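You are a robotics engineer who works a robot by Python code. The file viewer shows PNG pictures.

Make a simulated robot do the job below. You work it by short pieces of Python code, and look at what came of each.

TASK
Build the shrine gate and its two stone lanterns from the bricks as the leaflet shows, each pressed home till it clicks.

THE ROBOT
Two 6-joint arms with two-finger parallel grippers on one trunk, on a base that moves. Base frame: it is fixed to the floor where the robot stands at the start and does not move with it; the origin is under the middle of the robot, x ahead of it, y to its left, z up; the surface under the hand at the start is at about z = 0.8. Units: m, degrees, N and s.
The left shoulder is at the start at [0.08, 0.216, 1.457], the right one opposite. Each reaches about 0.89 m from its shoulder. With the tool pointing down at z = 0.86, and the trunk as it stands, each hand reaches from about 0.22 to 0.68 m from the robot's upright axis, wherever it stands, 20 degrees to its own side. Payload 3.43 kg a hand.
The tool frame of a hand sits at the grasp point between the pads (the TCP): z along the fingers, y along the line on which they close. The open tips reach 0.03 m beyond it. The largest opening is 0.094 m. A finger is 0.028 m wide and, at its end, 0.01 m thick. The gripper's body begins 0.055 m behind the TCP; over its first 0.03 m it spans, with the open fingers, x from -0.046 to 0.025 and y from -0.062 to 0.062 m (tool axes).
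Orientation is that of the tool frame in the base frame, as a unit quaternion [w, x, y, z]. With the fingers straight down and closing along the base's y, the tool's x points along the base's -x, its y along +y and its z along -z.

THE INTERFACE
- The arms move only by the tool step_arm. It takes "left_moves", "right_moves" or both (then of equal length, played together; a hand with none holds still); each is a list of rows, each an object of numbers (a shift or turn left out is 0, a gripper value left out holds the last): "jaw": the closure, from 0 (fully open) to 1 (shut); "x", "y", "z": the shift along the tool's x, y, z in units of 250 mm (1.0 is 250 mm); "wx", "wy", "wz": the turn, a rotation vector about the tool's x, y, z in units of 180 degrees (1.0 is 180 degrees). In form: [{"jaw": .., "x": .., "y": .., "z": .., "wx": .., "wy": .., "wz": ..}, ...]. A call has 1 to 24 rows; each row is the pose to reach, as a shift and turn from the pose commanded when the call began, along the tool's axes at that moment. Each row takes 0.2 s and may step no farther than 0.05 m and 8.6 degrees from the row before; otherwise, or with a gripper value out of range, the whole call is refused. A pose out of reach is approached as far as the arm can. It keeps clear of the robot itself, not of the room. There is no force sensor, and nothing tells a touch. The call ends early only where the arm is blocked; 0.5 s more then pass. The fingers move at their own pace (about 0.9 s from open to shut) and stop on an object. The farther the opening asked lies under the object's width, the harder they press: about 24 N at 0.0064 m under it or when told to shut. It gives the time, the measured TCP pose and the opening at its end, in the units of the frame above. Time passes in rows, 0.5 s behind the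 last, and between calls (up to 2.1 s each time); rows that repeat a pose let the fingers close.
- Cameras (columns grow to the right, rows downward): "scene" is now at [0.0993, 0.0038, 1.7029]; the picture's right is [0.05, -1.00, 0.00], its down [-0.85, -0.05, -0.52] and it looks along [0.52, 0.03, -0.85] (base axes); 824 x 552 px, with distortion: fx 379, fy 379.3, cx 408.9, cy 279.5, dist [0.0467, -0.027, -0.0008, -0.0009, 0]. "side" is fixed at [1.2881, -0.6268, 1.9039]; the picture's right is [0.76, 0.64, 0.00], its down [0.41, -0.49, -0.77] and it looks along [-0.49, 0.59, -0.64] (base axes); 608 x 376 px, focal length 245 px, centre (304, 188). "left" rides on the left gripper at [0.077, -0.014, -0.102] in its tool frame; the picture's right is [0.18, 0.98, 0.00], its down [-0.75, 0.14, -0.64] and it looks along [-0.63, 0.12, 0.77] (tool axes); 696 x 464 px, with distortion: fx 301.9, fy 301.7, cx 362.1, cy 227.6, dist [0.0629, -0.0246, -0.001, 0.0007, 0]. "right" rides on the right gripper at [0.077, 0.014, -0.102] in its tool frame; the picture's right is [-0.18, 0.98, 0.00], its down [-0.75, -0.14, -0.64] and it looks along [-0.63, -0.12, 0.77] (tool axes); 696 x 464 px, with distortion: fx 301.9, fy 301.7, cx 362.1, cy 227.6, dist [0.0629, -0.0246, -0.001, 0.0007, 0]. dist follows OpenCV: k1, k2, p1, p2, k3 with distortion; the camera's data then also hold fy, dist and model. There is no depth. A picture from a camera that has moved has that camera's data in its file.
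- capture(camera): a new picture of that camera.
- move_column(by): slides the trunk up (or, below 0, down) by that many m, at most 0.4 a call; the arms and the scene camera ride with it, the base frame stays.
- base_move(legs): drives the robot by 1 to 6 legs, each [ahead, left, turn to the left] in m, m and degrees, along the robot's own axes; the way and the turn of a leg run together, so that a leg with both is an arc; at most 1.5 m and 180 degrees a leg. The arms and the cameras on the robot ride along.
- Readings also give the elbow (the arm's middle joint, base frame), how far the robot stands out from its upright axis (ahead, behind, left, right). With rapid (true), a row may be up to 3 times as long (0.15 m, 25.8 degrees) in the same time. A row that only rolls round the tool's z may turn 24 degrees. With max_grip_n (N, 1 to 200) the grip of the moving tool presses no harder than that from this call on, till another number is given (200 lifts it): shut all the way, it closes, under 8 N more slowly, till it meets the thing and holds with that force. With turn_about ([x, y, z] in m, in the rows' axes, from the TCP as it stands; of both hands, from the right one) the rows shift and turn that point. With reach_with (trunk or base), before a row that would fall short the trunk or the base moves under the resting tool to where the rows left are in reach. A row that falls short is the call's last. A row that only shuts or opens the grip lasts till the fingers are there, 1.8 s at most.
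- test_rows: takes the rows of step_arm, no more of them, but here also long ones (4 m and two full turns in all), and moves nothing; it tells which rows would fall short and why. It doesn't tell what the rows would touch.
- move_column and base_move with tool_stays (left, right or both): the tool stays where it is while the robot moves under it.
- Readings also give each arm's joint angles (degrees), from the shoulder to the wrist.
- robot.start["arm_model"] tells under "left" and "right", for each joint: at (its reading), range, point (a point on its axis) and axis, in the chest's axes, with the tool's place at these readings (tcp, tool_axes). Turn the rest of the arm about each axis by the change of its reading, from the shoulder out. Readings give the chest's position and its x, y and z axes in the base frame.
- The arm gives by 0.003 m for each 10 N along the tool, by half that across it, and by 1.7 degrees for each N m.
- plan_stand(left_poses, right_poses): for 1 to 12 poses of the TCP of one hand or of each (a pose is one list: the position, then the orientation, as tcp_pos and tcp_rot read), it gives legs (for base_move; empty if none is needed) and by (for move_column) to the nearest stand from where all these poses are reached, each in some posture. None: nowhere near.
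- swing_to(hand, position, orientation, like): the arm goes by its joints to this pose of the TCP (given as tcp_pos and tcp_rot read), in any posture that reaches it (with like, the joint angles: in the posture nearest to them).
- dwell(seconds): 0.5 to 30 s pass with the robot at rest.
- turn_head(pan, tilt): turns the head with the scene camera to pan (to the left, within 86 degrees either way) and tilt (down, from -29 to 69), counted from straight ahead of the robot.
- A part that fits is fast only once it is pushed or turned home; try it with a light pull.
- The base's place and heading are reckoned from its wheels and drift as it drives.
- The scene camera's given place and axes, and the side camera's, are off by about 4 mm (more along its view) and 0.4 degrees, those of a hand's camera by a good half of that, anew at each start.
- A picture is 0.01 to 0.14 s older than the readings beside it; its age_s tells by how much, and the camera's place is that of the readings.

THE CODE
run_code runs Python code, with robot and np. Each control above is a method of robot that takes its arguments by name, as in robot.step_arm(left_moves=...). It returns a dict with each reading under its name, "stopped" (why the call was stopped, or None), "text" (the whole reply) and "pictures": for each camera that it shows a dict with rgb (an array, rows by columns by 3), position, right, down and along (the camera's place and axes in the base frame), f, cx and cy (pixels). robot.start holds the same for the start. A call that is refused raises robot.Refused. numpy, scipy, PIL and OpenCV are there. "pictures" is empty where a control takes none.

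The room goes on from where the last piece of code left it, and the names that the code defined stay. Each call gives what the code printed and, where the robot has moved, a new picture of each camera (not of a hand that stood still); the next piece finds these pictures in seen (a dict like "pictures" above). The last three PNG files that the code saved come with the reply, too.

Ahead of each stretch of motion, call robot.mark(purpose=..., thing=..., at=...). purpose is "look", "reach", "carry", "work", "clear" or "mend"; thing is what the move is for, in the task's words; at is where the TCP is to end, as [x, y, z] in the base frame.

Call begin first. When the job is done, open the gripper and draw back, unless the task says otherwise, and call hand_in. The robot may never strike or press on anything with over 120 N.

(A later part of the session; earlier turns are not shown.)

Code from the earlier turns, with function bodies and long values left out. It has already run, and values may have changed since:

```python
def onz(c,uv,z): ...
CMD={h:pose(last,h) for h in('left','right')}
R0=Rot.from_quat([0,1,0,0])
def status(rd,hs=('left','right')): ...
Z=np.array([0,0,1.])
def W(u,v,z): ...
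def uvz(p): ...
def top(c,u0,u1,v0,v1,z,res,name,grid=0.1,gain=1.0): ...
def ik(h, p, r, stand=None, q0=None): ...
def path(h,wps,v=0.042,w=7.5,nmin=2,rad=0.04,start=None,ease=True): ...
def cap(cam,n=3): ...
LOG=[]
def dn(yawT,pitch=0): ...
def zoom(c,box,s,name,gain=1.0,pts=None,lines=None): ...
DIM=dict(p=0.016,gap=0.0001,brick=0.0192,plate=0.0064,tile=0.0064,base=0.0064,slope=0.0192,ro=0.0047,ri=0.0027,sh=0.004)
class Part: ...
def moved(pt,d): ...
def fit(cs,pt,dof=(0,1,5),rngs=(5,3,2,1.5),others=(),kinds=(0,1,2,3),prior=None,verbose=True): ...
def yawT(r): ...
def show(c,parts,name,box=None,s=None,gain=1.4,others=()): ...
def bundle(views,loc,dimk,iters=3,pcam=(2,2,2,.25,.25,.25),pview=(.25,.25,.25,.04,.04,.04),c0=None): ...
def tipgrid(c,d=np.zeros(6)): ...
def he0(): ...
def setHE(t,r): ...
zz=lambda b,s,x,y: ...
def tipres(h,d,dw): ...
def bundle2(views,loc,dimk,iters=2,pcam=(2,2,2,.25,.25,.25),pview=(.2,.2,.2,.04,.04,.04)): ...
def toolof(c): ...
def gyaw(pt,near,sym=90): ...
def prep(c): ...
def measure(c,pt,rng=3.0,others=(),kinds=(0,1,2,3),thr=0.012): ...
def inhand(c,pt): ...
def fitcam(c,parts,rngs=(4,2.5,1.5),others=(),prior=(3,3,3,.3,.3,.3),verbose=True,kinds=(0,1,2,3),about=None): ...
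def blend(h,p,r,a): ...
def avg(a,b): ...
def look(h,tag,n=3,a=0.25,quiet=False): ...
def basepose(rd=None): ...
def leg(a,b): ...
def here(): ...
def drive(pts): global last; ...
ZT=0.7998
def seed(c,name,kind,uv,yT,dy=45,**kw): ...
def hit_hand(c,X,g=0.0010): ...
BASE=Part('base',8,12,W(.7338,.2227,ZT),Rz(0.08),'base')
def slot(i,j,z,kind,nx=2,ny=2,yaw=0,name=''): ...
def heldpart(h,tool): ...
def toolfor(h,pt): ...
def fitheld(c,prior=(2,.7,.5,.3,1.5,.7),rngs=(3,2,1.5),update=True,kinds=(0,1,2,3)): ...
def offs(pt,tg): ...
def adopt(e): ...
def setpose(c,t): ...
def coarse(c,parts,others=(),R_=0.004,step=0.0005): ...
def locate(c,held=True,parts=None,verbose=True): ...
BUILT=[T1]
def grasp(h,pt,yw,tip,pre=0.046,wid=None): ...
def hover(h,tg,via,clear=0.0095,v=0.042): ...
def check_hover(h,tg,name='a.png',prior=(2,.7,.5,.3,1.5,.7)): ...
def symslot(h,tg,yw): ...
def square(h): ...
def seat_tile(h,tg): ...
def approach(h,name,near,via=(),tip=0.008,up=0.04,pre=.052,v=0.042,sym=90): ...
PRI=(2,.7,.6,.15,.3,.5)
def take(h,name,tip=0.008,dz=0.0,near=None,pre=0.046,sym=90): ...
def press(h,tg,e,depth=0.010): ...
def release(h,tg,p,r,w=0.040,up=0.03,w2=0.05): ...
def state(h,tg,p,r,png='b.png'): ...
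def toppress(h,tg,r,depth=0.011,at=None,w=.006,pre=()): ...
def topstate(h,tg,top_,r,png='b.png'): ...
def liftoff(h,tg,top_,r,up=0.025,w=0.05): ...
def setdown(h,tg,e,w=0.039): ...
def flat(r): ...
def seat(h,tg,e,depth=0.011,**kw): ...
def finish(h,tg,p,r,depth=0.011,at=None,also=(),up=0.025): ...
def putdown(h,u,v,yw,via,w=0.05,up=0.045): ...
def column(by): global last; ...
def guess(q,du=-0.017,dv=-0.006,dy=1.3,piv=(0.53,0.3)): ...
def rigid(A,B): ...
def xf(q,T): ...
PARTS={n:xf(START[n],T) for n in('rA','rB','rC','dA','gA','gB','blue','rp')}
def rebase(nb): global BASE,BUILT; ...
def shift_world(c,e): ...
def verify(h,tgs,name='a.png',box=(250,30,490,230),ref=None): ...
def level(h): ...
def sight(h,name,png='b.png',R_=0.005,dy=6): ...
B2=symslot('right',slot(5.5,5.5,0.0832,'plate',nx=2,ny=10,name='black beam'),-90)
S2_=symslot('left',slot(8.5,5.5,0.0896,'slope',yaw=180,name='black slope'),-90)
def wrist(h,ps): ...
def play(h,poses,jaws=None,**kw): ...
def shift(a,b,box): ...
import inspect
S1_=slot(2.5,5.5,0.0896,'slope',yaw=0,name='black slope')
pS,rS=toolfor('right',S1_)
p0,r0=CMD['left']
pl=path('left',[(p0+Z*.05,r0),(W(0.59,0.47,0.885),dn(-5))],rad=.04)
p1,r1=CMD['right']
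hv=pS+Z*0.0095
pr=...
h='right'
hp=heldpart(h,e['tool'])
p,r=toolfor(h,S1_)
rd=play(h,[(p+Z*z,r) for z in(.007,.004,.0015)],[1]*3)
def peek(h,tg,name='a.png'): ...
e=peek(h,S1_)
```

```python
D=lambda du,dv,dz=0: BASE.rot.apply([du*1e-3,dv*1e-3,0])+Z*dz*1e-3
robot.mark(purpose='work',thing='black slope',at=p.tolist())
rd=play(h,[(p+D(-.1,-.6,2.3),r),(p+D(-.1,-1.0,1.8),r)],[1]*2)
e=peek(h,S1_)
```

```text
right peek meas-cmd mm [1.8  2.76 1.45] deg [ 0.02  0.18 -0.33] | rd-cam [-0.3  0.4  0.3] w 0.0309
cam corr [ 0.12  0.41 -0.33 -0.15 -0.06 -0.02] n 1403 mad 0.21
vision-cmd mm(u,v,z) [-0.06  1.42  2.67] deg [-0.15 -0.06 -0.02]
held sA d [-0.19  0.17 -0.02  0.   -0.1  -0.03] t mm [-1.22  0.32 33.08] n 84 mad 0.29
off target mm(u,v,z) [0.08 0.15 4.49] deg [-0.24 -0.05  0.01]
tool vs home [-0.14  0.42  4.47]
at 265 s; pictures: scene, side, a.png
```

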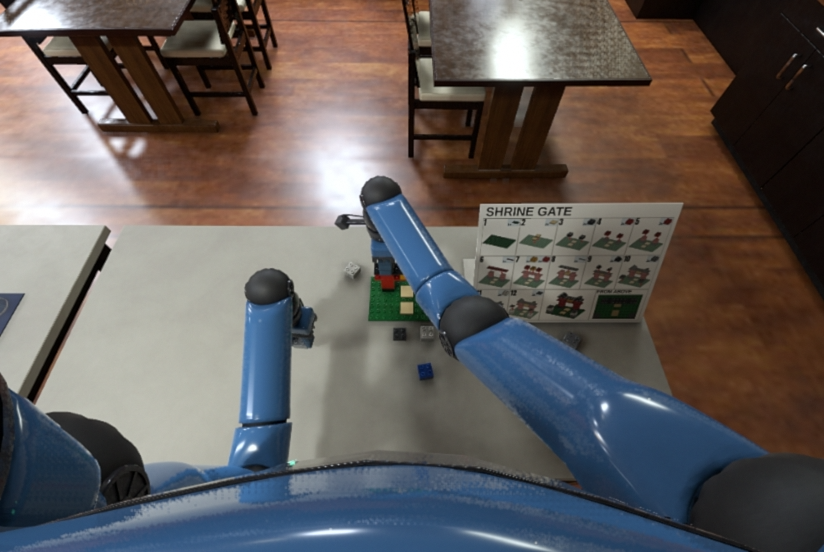

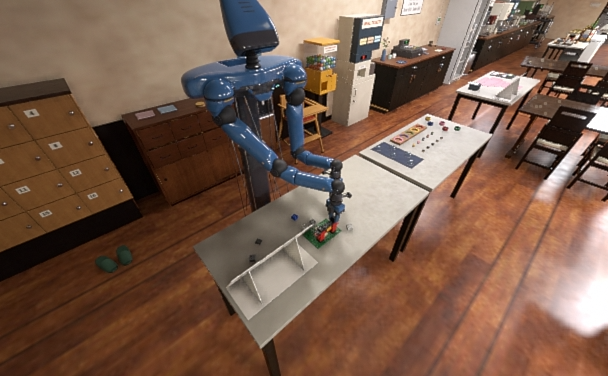

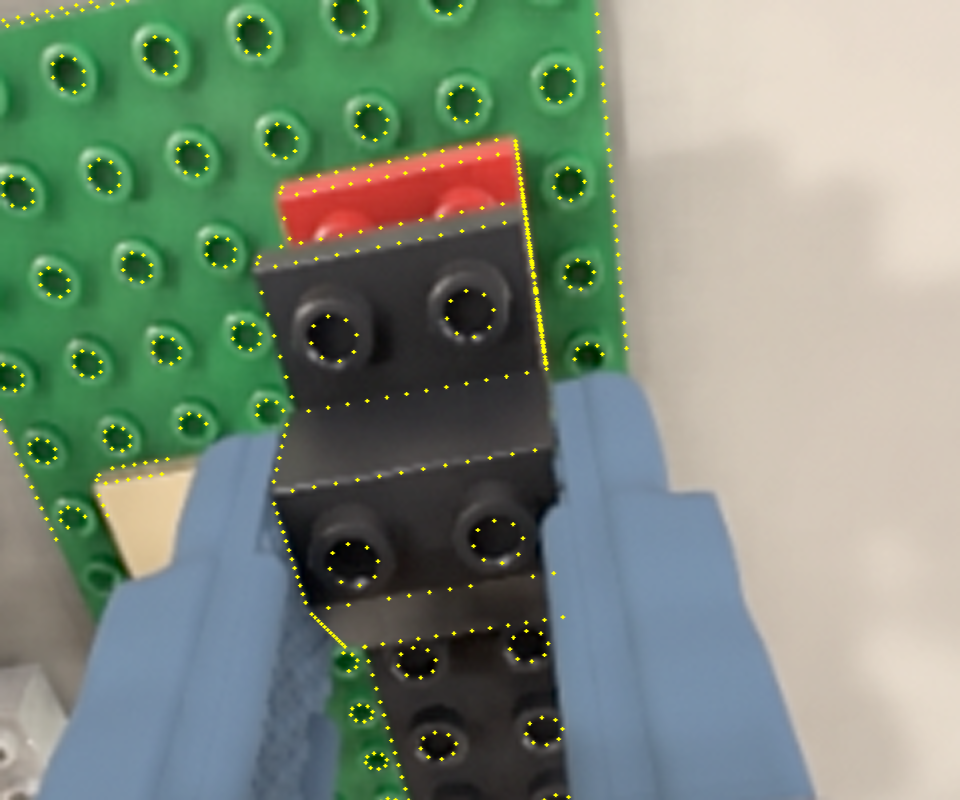

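```python
rd=play(h,[(p+D(-.1,-1.4,3.0),r),(p+D(-.1,-1.8,2.4),r)],[1]*2)
e=peek(h,S1_)
```

```text
right peek meas-cmd mm [1.68 3.98 1.31] deg [ 0.05  0.16 -0.26] | rd-cam [ 0.1 -1.5 -0.6] w 0.0309
cam corr [ 0.18  0.13  0.55 -0.06 -0.1   0.02] n 1411 mad 0.21
vision-cmd mm(u,v,z) [-0.1   2.14  2.05] deg [-0.06 -0.1   0.02]
held sA d [-0.21  0.09  0.05 -0.   -0.1  -0.02] t mm [-1.24  0.24 33.15] n 83 mad 0.29
off target mm(u,v,z) [-0.01  0.1   4.4 ] deg [-0.15 -0.09  0.04]
tool vs home [-0.16  0.33  4.45]
at 265 s; pictures: scene, side, a.png
```

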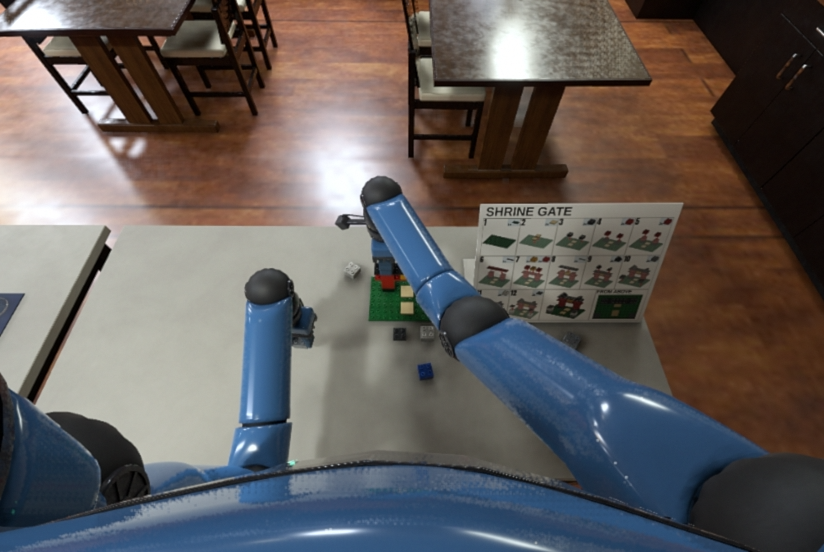

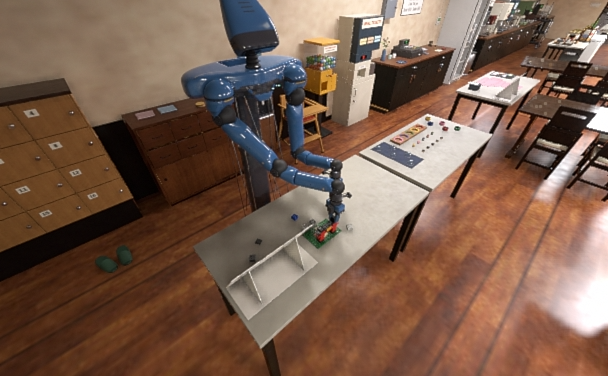

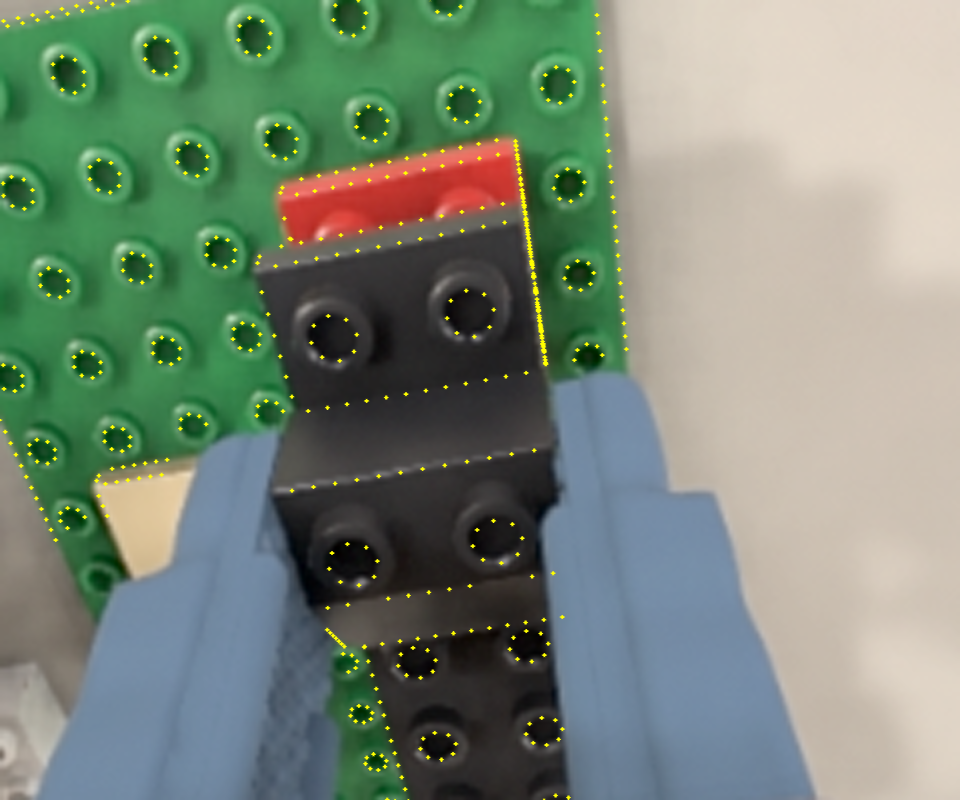

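```python
print(DIM)
import cv2
L3=LOG[-4:]
print([c['tag'] for c in L3],[k for k in L3[0].keys()])
def gray(c): return cv2.cvtColor(np.clip(c['rgb'],0,255).astype(np.float32),cv2.COLOR_RGB2GRAY)
def sh(a,b,box):
    x0,y0,x1,y1=box;A=gray(a)[y0:y1,x0:x1];B=gray(b)[y0:y1,x0:x1];M=np.eye(2,3,dtype=np.float32)
    cc,M=cv2.findTransformECC(A,B,M,cv2.MOTION_TRANSLATION,(3,100,1e-6),None,3);return M[:,2].round(3)
for a,b in((L3[1],L3[2]),(L3[1],L3[3])):
    print('plate',sh(a,b,(240,70,310,150)),'beam',sh(a,b,(325,108,380,138)),'slope',sh(a,b,(325,160,385,200)),'beam2',sh(a,b,(350,212,388,262)))
from PIL import Image
im=np.clip((L3[3]['rgb'][90:270,290:420].astype(float)/255)**0.55*255*1.15,0,255).astype(np.uint8)
Image.fromarray(im).resize((130*6,180*6),Image.BICUBIC).save('a.png')
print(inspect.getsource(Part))
```

```text
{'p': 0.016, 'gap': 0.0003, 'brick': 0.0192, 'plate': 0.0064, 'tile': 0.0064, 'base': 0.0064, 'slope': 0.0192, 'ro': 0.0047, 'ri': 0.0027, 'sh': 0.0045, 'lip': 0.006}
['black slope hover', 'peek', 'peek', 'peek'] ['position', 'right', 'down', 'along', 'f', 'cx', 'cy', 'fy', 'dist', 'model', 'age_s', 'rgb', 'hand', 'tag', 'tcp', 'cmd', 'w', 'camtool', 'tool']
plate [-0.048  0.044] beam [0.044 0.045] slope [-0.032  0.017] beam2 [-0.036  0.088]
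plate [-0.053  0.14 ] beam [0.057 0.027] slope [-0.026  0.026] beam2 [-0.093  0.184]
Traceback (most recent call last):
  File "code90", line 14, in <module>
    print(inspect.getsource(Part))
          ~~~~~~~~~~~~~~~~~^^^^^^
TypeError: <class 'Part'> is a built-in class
at 265 s; pictures: a.png
```

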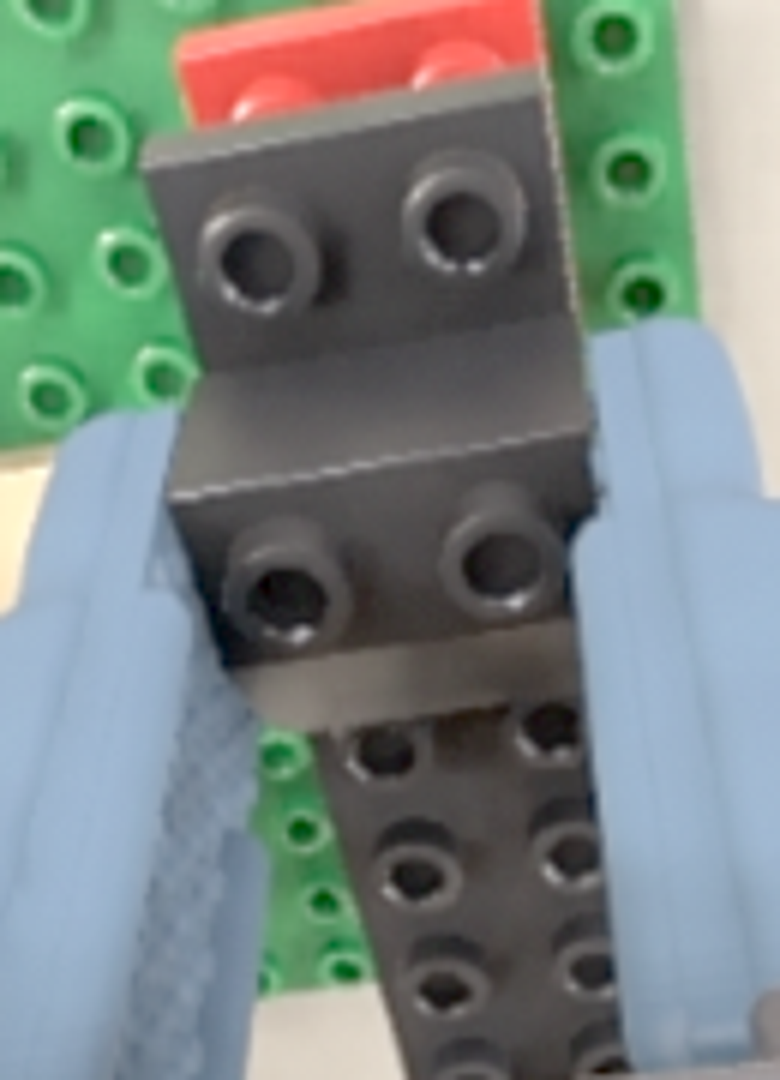

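```python
rd=play(h,[(p+D(-.1,-2.3,3.4),r),(p+D(-.1,-2.5,2.8),r)],[1]*2)
e=peek(h,S1_)
a,b=L3[1],LOG[-1]
def shifts(a,b): print('plate',sh(a,b,(240,70,310,150)),'beam',sh(a,b,(325,108,380,138)),'slope',sh(a,b,(325,160,385,200)),'beam2',sh(a,b,(350,212,388,262)),'blue',sh(a,b,(120,215,195,275)))
shifts(a,b);print(rd['right_joint angles'])
```

```text
right peek meas-cmd mm [1.89 3.69 0.76] deg [ 0.08  0.13 -0.28] | rd-cam [ 1.2  0.3 -0.3] w 0.0309
cam corr [ 0.19  0.31  0.12 -0.06 -0.11  0.03] n 1413 mad 0.21
vision-cmd mm(u,v,z) [-0.18  2.81  1.62] deg [-0.06 -0.11  0.03]
held sA d [-0.18  0.07 -0.03  0.   -0.11 -0.01] t mm [-1.21  0.22 33.07] n 84 mad 0.29
off target mm(u,v,z) [-0.09  0.12  4.46] deg [-0.16 -0.09  0.04]
tool vs home [-0.23  0.31  4.42]
plate [0.021 0.156] beam [ 0.06  -0.007] slope [-0.009 -0.019] beam2 [-0.094  0.154] blue [-0.831 -0.958]
[-30.0, 42.6, 0.0, 48.5, 0.3, -91.2, 117.2]
at 266 s; pictures: scene, side, a.png
```

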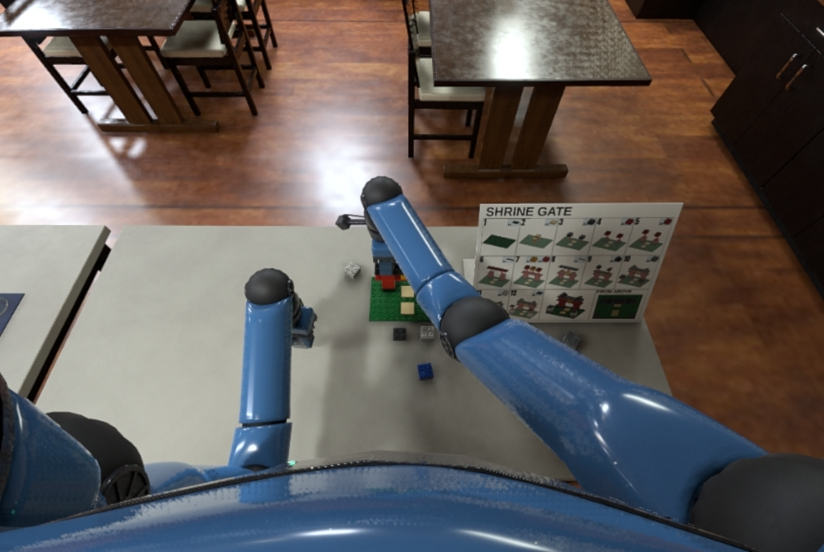

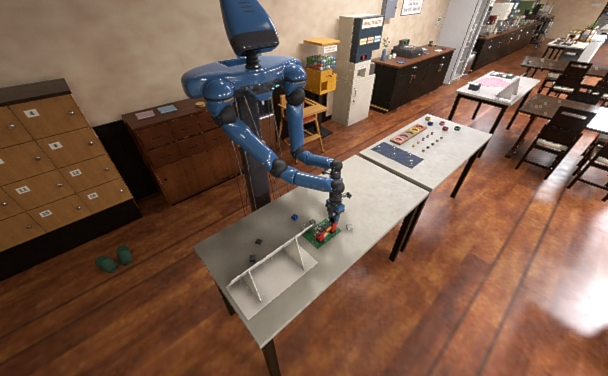

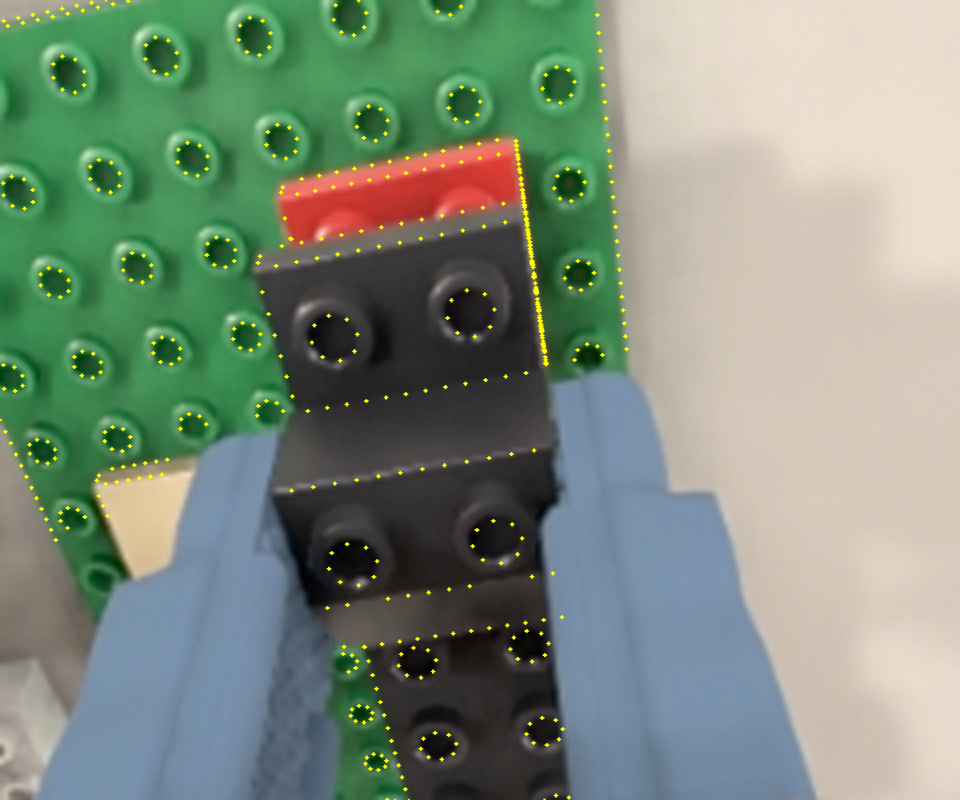

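```python
for i,c in enumerate(LOG[-26:]): print(len(LOG)-26+i,c['hand'],c['tag'],uvz(c['cmd'][0]).round(4),round(c['w'],4))
```

```text
97 right set [0.7656 0.2372 0.9225] 0.0408
98 right pressed [0.7657 0.2368 0.9123] 0.0079
99 right verify [0.7657 0.2368 0.9553] 0.0524
100 left stand2 [0.4788 0.5149 0.93  ] 0.0326
101 right stand2 [0.3818 0.0513 0.88  ] 0.0543
102 right sA hover [0.3817 0.0507 0.8803] 0.0543
103 right sA held [0.3789 0.0471 0.8329] 0.0329
104 left slope hover [0.7667 0.189  0.9399] 0.0326
105 left slope hover [0.7667 0.1891 0.9422] 0.0326
106 left set [0.7667 0.1891 0.9302] 0.0406
107 left pressed [0.7667 0.1868 0.9385] 0.0078
108 left verify [0.7667 0.1868 0.9745] 0.0524
109 left slope check [0.7656 0.1878 0.9751] 0.0524
110 left regrip [0.7668 0.1895 0.9331] 0.0331
111 left shifted [0.7666 0.1883 0.9344] 0.0331
112 left shifted [0.7666 0.1882 0.934 ] 0.0331
113 left lowered [0.7664 0.1882 0.9298] 0.0331
114 left pressed [0.7664 0.1882 0.9188] 0.0331
115 left verify [0.7664 0.1882 0.9588] 0.052
116 left gA hover [0.5551 0.0828 0.8778] 0.0541
117 left gA held [0.5555 0.0834 0.8366] 0.0327
118 right black slope hover [0.7646 0.2857 0.9383] 0.0329
119 right peek [0.7645 0.2857 0.9304] 0.0329
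120 right peek [0.7645 0.2847 0.9307] 0.0329
121 right peek [0.7645 0.2839 0.9313] 0.0329
122 right peek [0.7645 0.2832 0.9317] 0.0329
at 266 s; pictures: none, as the robot has not moved
```

```python
ref=[BASE]+[q for q in BUILT if q is not S2_]
for i,z0 in((106,4.5),(109,4.5),(110,4.5),(111,4.5),(112,4.5),(113,3),(114,0),(115,0)):
    c=LOG[i];s=moved(S2_,np.array([0,0,z0,0,0,0.]));s.loose=1
    try:
        e_=fitcam(coarse(c,ref,[s]),ref,rngs=(2.5,2,1.5),others=[s],verbose=False)
        q2=fit(e_,s,(0,1,2,5),rngs=(2,1.5),others=ref,verbose=False,prior=(2,2,.3,2))
        print(i,c['tag'],'tool',((uvz(e_['tool'][0])-uvz(S2_.pos))*1e3).round(2),np.degrees((e_['tool'][1]*dn(yawT(BASE.rot)-90).inv()).as_rotvec()).round(2),end=' ');offs(q2,S2_)
    except Exception as ex: print(i,'ERR',ex)
```

```text
106 set tool [-0.27  0.6  33.59] [-0.03 -0.15 -0.09] off target mm(u,v,z) [0.21 0.72 4.35] deg [ 0.    0.   -0.07]
109 slope check tool [-1.   -0.98 79.34] [-0.08 -0.13 -0.12] off target mm(u,v,z) [0.17 0.79 4.48] deg [ 0.    0.   -0.31]
110 regrip tool [ 1.02  0.5  37.12] [-0.02  0.07 -0.12] off target mm(u,v,z) [ 0.96 -0.23  4.52] deg [ 0.    0.   -1.22]
111 shifted tool [-0.02  0.4  38.34] [-0.03  0.08 -0.15] off target mm(u,v,z) [0.15 0.46 4.46] deg [ 0.    0.   -0.02]
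112 shifted tool [-1.13 -1.33 38.43] [ 0.21 -0.45  0.22] off target mm(u,v,z) [-0.93 -1.17  4.49] deg [ 0.    0.   -0.21]
113 lowered tool [ 0.04 -1.2  35.99] [ 0.2  -0.43  0.49] off target mm(u,v,z) [ 0.22 -0.63  2.86] deg [ 0.    0.   -0.06]
114 pressed tool [-0.19 -1.29 32.59] [ 0.19 -0.8   0.39] off target mm(u,v,z) [ 0.03 -0.34 -0.19] deg [ 0.    0.   -0.22]
115 verify tool [ 0.35 -0.95 61.82] [ 0.35 -0.18  0.37] off target mm(u,v,z) [ 0.05 -0.29 -0.08] deg [ 0.    0.   -0.02]
at 266 s; pictures: none, as the robot has not moved
```

```python
rd=play(h,[(p+D(-.1,-2.4,4.4),r),(p+D(-.1,-2.3,5.4),r),(p+D(-.1,-2.3,3.5),r),(p+D(-.1,-2.3,2.0),r)],[1]*4)
e=peek(h,S1_)
shifts(L3[1],LOG[-1]);print(rd['right_joint angles'])
```

```text
right peek meas-cmd mm [0.4  2.89 1.85] deg [ 0.02  0.38 -0.35] | rd-cam [-0.9 -0.9  0.1] w 0.0309
cam corr [ 0.18  0.17 -0.63 -0.17  0.01  0.02] n 1412 mad 0.21
vision-cmd mm(u,v,z) [-0.17  2.67  2.37] deg [-0.17  0.01  0.02]
held sA d [-0.18  0.11  0.01  0.   -0.1  -0.08] t mm [-1.21  0.26 33.11] n 85 mad 0.29
off target mm(u,v,z) [-0.1   0.09  4.36] deg [-0.28  0.02  0.1 ]
tool vs home [-0.22  0.37  4.37]
plate [ 0.22 -0.23] beam [0.117 0.035] slope [-0.009 -0.017] beam2 [-0.031  0.059] blue [-0.158 -2.22 ]
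[-30.0, 42.7, 0.0, 48.3, 0.3, -91.2, 117.2]
at 267 s; pictures: scene, side, a.png
```

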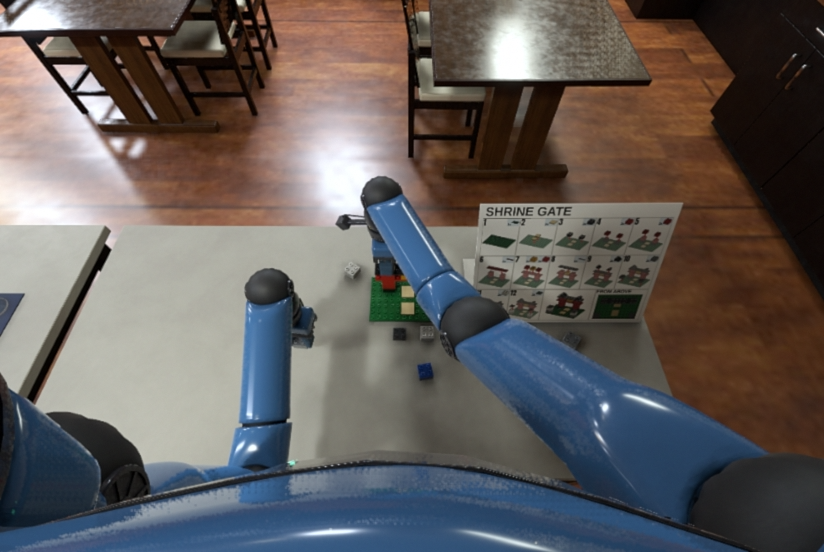

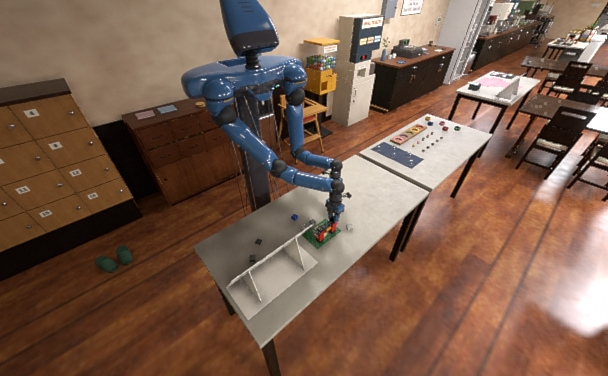

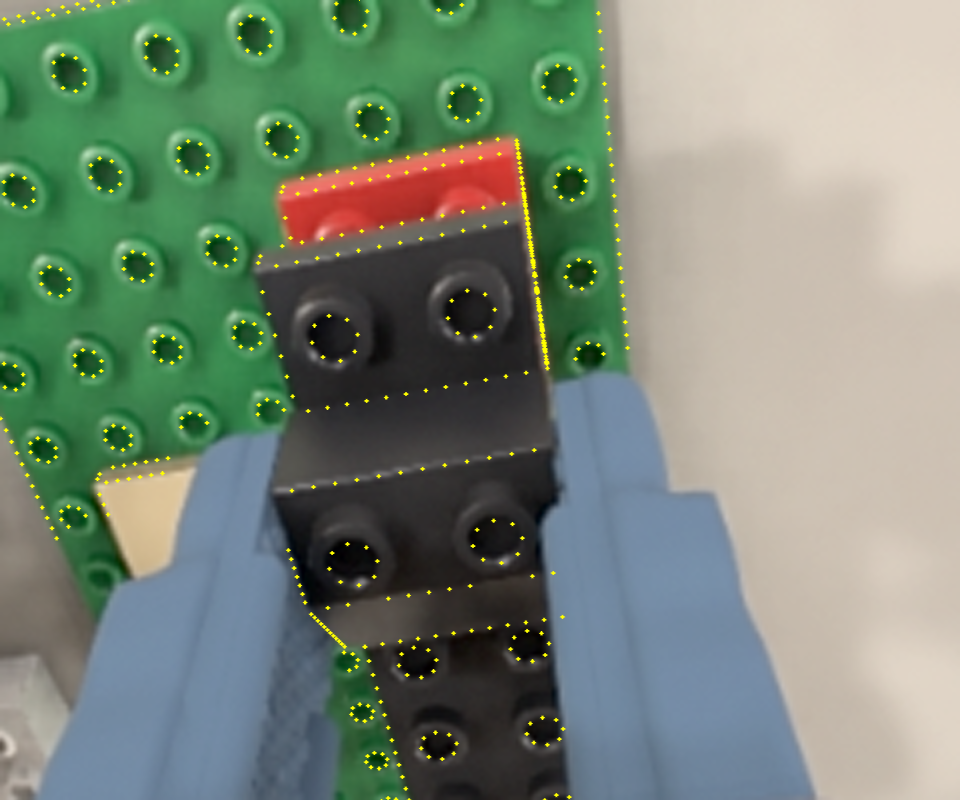

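```python
p2=p+D(-.1,-1.9)
robot.mark(purpose='work',thing='black slope',at=p2.tolist())
rd=play(h,[(p2+Z*z*1e-3,r) for z in(-1,-4,-7)],[1]*3)
e=peek(h,S1_)
shifts(L3[1],LOG[-1]);print(rd['right_joint angles'])
```

```text
right peek meas-cmd mm [0.8  2.88 6.85] deg [-0.17  0.25 -0.32] | rd-cam [-1.  -0.9 -0.9] w 0.0309
cam corr [ 0.67  1.83  5.31 -0.29 -0.12 -0.01] n 1398 mad 0.21
vision-cmd mm(u,v,z) [-0.14  2.33  8.31] deg [-0.29 -0.12 -0.01]
held sA d [-0.36  0.19  0.09 -0.01 -0.13  0.12] t mm [-1.39  0.34 33.19] n 78 mad 0.25
off target mm(u,v,z) [ 0.09 -0.08  1.23] deg [-0.42 -0.11 -0.13]
tool vs home [-0.2   0.43  1.31]
plate [-1.322  1.258] beam [-0.119  2.62 ] slope [-0.037  0.154] beam2 [-0.105  3.344] blue [-2.311  0.117]
[-30.0, 43.3, 0.0, 46.4, 0.1, -90.0, 117.3]
at 268 s; pictures: scene, right, side, a.png
```

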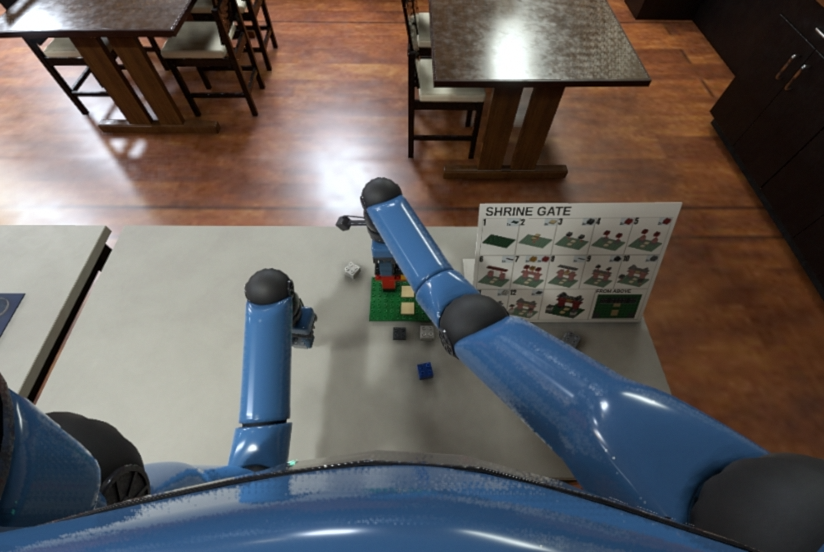

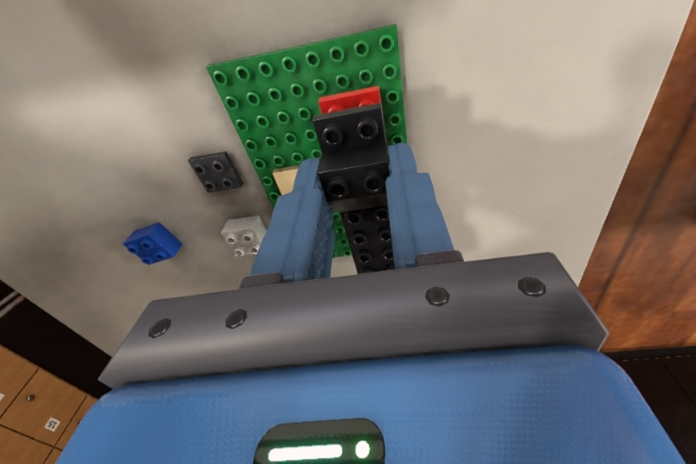

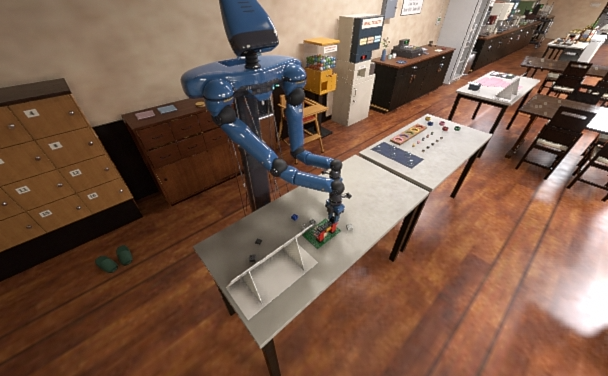

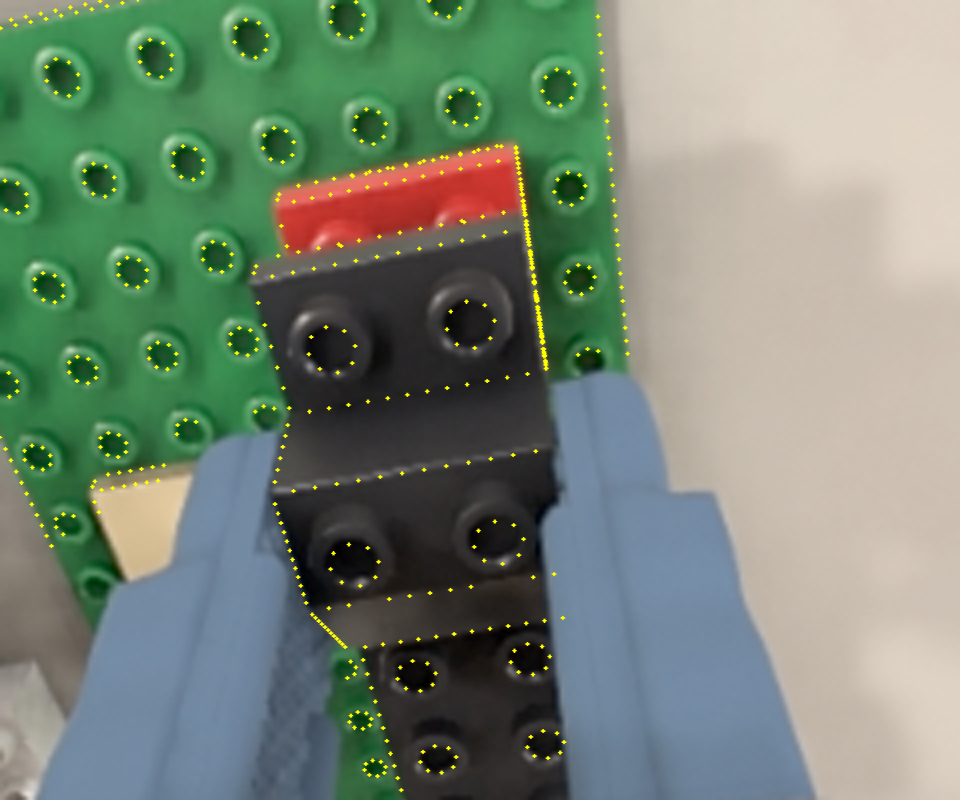

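```python
rd=play(h,[(p2+Z*z*1e-3,r) for z in(-9.5,-11)],[1]*2)
e=peek(h,S1_)
shifts(LOG[-2],LOG[-1]);print(rd['right_joint angles'])
```

```text
right peek meas-cmd mm [ 0.91  2.92 10.75] deg [-0.17  0.24 -0.33] | rd-cam [-1.  -0.8 -0.9] w 0.0309
cam corr [ 0.38  0.17  2.25  0.12 -0.12 -0.12] n 857 mad 0.31
vision-cmd mm(u,v,z) [-0.14  0.15  5.25] deg [ 0.12 -0.12 -0.12]
held sA d [-0.22  0.06 -0.12  0.01 -0.13 -0.04] t mm [-1.25  0.21 32.98] n 108 mad 0.27
off target mm(u,v,z) [-0.12 -1.88 -5.64] deg [-0.   -0.09 -0.08]
tool vs home [-0.2  -1.75 -5.75]
plate [-0.187  0.151] beam [-0.062  0.05 ] slope [ 0.03  -0.011] beam2 [-0.045  0.047] blue [-0.017  0.111]
[-30.0, 43.6, 0.0, 45.8, 0.1, -89.7, 117.3]
at 268 s; pictures: scene, side, a.png
```

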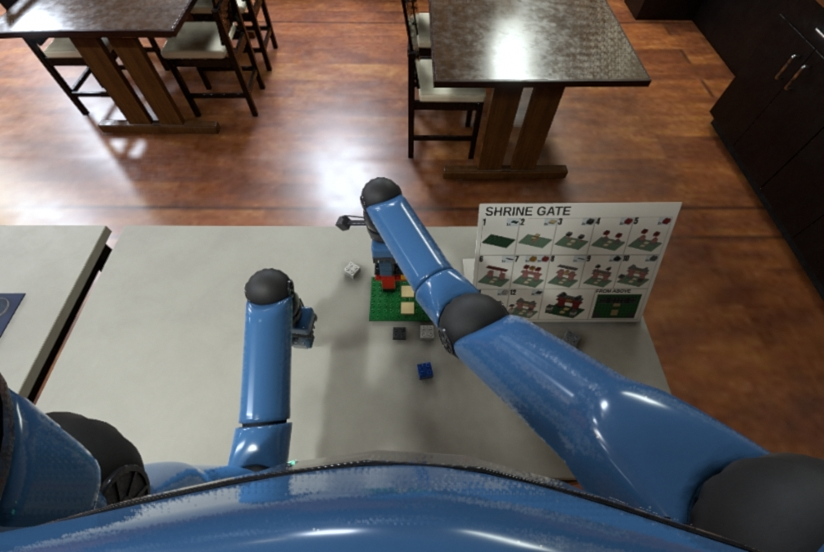

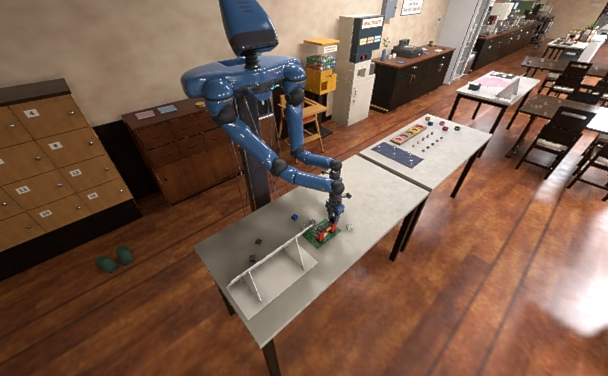

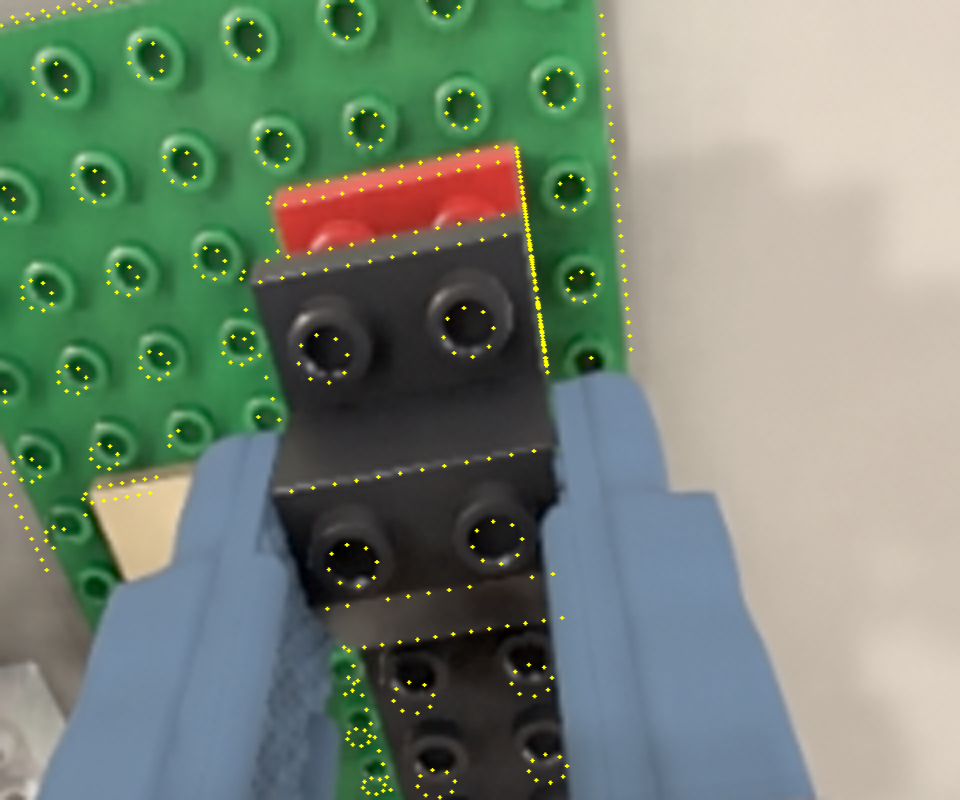

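```python
pr_=p2+Z*.001
rd=release(h,S1_,pr_,r);status(rd,[h])
BUILT.append(S1_);e=verify(h,[S1_,B2]);adopt(e)
```

```text
right tcp [0.795  0.1844 0.9585] err mm [ 0.   2.8 -1.4] rot err [ 0.24  0.08 -0.28] w 0.0496 j [-29.9, 41.9, 0.0, 54.6, 0.5, -96.4, 117.2]
stopped None clock 269.9 base [0.2009, 0.2023, -9.7] chest [0.1999, 0.2029, 1.4089]
vision-cmd [ 0.38  1.84 -0.15]
black slope height only: 1.06 mm; free: off target mm(u,v,z) [-0.27 -0.8  -0.62] deg [0.   0.   0.29]
black beam height only: -0.13 mm; free: off target mm(u,v,z) [-0.04 -0.39 -0.65] deg [0.   0.   0.15]
at 270 s; pictures: scene, right, side, a.png
```

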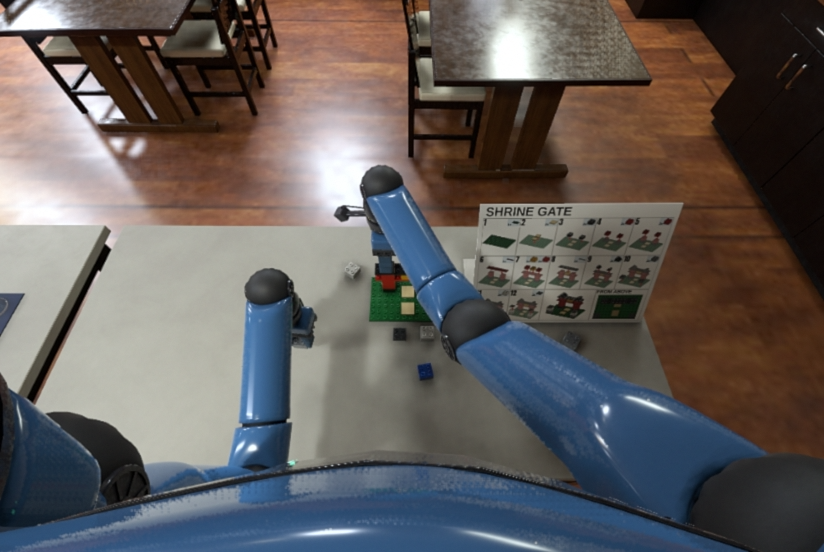

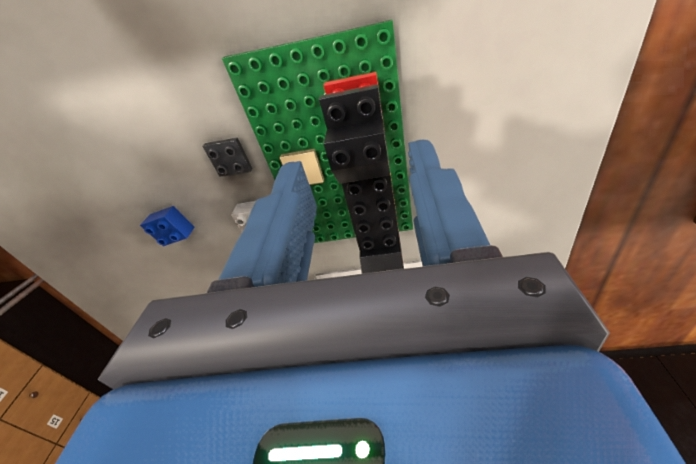

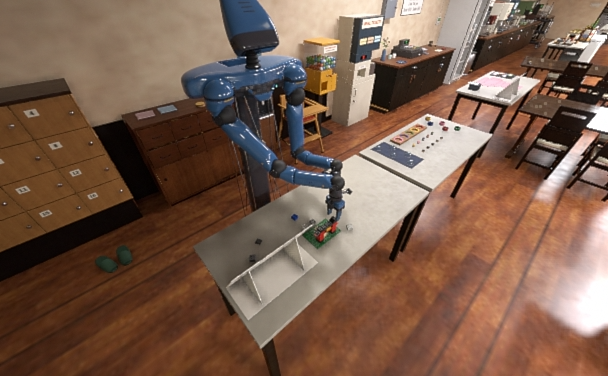

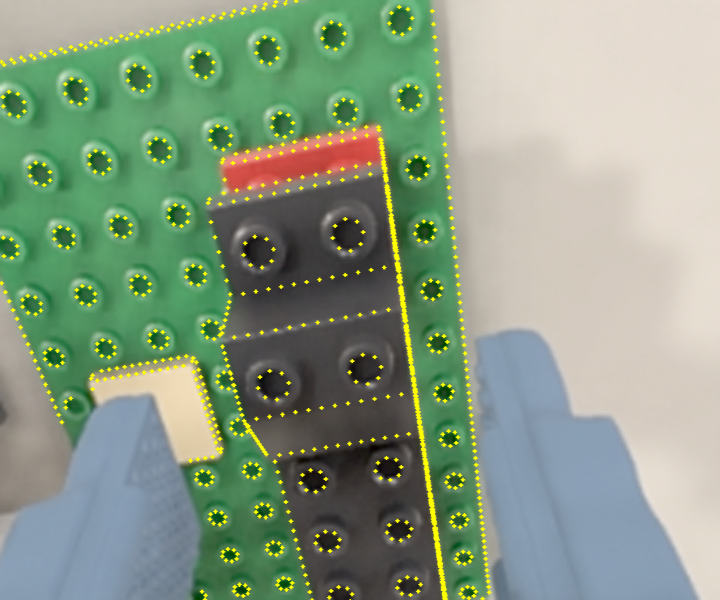

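```python
cs=cap('scene',3)
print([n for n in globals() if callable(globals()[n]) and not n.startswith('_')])
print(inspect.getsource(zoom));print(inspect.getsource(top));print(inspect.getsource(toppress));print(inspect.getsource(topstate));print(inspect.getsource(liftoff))
```

```text
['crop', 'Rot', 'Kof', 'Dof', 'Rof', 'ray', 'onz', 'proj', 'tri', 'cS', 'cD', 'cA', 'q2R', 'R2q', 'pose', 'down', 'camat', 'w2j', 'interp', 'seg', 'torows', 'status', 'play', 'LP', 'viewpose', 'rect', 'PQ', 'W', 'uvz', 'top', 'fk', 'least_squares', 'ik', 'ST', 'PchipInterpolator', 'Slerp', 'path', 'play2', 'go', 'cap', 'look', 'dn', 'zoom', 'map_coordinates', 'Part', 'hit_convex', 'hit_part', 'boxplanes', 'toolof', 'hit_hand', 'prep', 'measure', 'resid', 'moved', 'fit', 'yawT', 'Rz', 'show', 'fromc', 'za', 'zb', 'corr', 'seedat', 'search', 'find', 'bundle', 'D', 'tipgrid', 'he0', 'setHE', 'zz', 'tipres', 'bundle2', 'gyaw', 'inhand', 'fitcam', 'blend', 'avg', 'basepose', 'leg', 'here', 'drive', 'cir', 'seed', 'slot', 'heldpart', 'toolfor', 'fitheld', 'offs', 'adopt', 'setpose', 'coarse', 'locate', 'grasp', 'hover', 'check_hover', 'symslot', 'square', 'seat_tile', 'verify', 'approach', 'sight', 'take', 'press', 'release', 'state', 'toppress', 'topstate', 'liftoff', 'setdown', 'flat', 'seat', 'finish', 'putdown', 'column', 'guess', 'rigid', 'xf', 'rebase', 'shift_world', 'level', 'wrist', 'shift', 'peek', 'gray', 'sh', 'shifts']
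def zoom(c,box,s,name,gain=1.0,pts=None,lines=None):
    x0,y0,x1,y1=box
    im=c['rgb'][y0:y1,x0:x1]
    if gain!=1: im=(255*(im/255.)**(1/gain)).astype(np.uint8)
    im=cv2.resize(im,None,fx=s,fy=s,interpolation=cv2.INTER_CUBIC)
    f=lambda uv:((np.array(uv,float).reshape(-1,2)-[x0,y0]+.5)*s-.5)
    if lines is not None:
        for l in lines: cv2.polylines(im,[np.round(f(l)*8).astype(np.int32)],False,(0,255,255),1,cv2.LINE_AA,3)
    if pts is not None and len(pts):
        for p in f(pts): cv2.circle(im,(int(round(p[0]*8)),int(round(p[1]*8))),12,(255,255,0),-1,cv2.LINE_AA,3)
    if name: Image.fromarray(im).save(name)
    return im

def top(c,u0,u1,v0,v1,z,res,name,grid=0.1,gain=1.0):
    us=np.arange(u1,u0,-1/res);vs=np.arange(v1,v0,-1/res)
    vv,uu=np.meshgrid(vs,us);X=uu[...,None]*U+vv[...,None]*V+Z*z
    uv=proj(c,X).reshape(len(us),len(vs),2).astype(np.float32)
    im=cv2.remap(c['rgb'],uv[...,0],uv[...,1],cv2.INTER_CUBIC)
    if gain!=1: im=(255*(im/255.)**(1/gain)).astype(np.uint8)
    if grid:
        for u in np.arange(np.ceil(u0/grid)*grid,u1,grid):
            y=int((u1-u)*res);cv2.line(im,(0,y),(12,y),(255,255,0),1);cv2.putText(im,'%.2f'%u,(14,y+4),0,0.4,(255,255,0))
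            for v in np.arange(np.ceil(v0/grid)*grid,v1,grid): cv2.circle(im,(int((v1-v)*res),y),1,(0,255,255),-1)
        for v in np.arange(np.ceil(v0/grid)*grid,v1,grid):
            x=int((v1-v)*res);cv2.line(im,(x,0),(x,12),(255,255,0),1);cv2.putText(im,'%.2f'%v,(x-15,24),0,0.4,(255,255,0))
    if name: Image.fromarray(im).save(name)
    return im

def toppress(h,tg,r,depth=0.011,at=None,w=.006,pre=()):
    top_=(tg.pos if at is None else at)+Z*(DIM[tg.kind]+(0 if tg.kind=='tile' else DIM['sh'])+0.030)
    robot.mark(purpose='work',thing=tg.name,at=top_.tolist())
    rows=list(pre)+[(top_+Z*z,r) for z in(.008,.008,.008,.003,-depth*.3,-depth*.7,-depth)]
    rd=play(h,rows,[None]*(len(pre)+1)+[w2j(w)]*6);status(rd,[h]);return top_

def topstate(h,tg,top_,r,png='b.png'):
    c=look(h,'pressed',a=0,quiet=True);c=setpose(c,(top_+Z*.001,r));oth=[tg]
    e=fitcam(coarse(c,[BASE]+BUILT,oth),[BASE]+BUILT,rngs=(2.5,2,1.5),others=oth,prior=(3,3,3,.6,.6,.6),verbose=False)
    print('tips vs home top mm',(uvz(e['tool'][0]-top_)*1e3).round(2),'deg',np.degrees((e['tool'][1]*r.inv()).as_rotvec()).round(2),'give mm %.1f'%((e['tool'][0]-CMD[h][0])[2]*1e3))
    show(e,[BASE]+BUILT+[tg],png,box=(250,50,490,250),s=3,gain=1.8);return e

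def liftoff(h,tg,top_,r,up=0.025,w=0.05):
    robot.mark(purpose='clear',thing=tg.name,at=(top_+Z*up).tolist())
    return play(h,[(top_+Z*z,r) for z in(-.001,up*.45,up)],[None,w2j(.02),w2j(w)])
at 270 s; pictures: none, as the robot has not moved
```

```python
im=top(cs,0.48,0.86,-0.30,0.45,ZT,1500,'a.png',grid=0.05,gain=1.3)
for px in((470,322),(643,321),(480,204),(683,203)):
    print(px,uvz(onz(cs,px,ZT)).round(3))
print(uvz(BASE.pos),here())
```

```text
(470, 322) [[0.676 0.084 0.8  ]]
(643, 321) [[ 0.689 -0.34   0.8  ]]
(480, 204) [[1.067 0.03  0.8  ]]
(683, 203) [[ 1.08 -0.57  0.8 ]]
[0.7337 0.2361 0.7998] (np.float64(0.17277582396388205), np.float64(0.2267920074729302), -2.1999999999999993)
at 270 s; pictures: a.png
```

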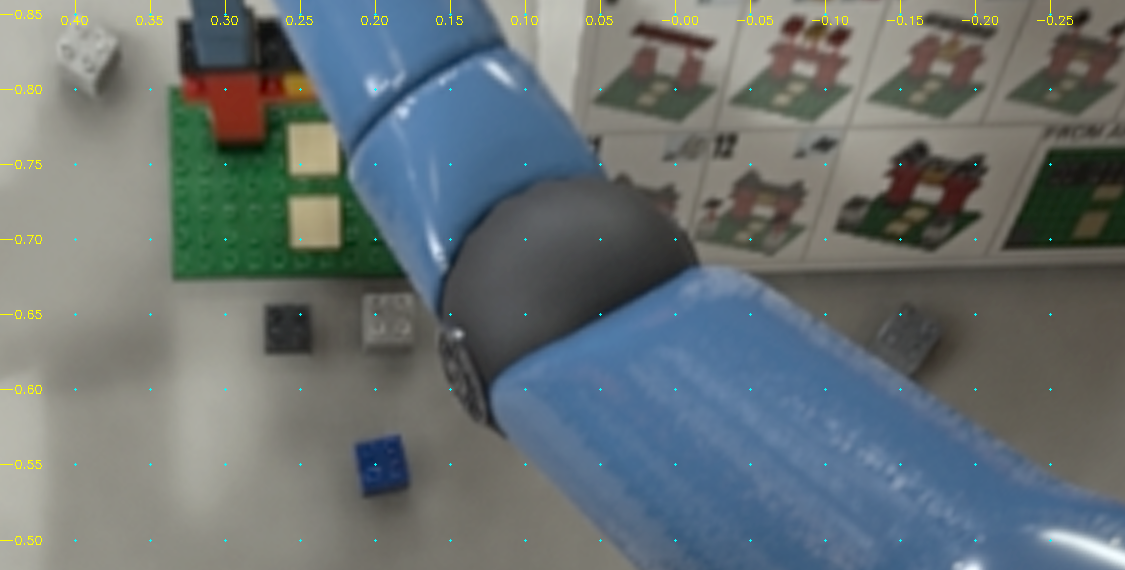

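```python
h='right'
via=[(W(0.69,0.24,0.957),dn(-85)),(W(0.595,0.08,0.915),dn(-62)),(W(0.595,-0.08,0.895),dn(-42))]
pg=PARTS['gB'].pos+Z*(0.078)
ps=path(h,via+[(pg,dn(-35))],rad=.06);print(len(ps),wrist(h,ps))
if wrist(h,ps)>-114:
    q=approach(h,'gB',-35,via=via);print(uvz(q.pos),yawT(q.rot))
```

```text
14 -110.6
right tcp [ 0.5989 -0.2364  0.8775] err mm [-1.4  0.9 -0.3] rot err [0.32 0.49 0.09] w 0.0517 j [21.5, 9.5, 0.0, 91.6, 0.0, -101.5, 11.9]
stopped None clock 273.2 base [0.201, 0.2023, -9.7] chest [0.1996, 0.2026, 1.4089]
right gB hover meas-cmd mm [-1.47  0.62 -0.17] deg [0.27 0.43 0.07] | rd-cam [ 0.1  0.5 -0.3] w 0.0517
fit gB uvz [ 0.6263 -0.156   0.7998] yawT -35.32 d [-0.32  0.28  0.08] n 167 mad 0.33
fit gB uvz [ 0.626  -0.1556  0.8007] yawT -35.31 d [-0.29  0.37  0.95  0.01] n 168 mad 0.29
fit gB uvz [ 0.6261 -0.1558  0.8003] yawT -35.31 d [-0.16  0.21  0.01] n 167 mad 0.30
[ 0.6261 -0.1558  0.8003] -35.30738695424438
at 273 s; pictures: scene, right, side, b.png
```

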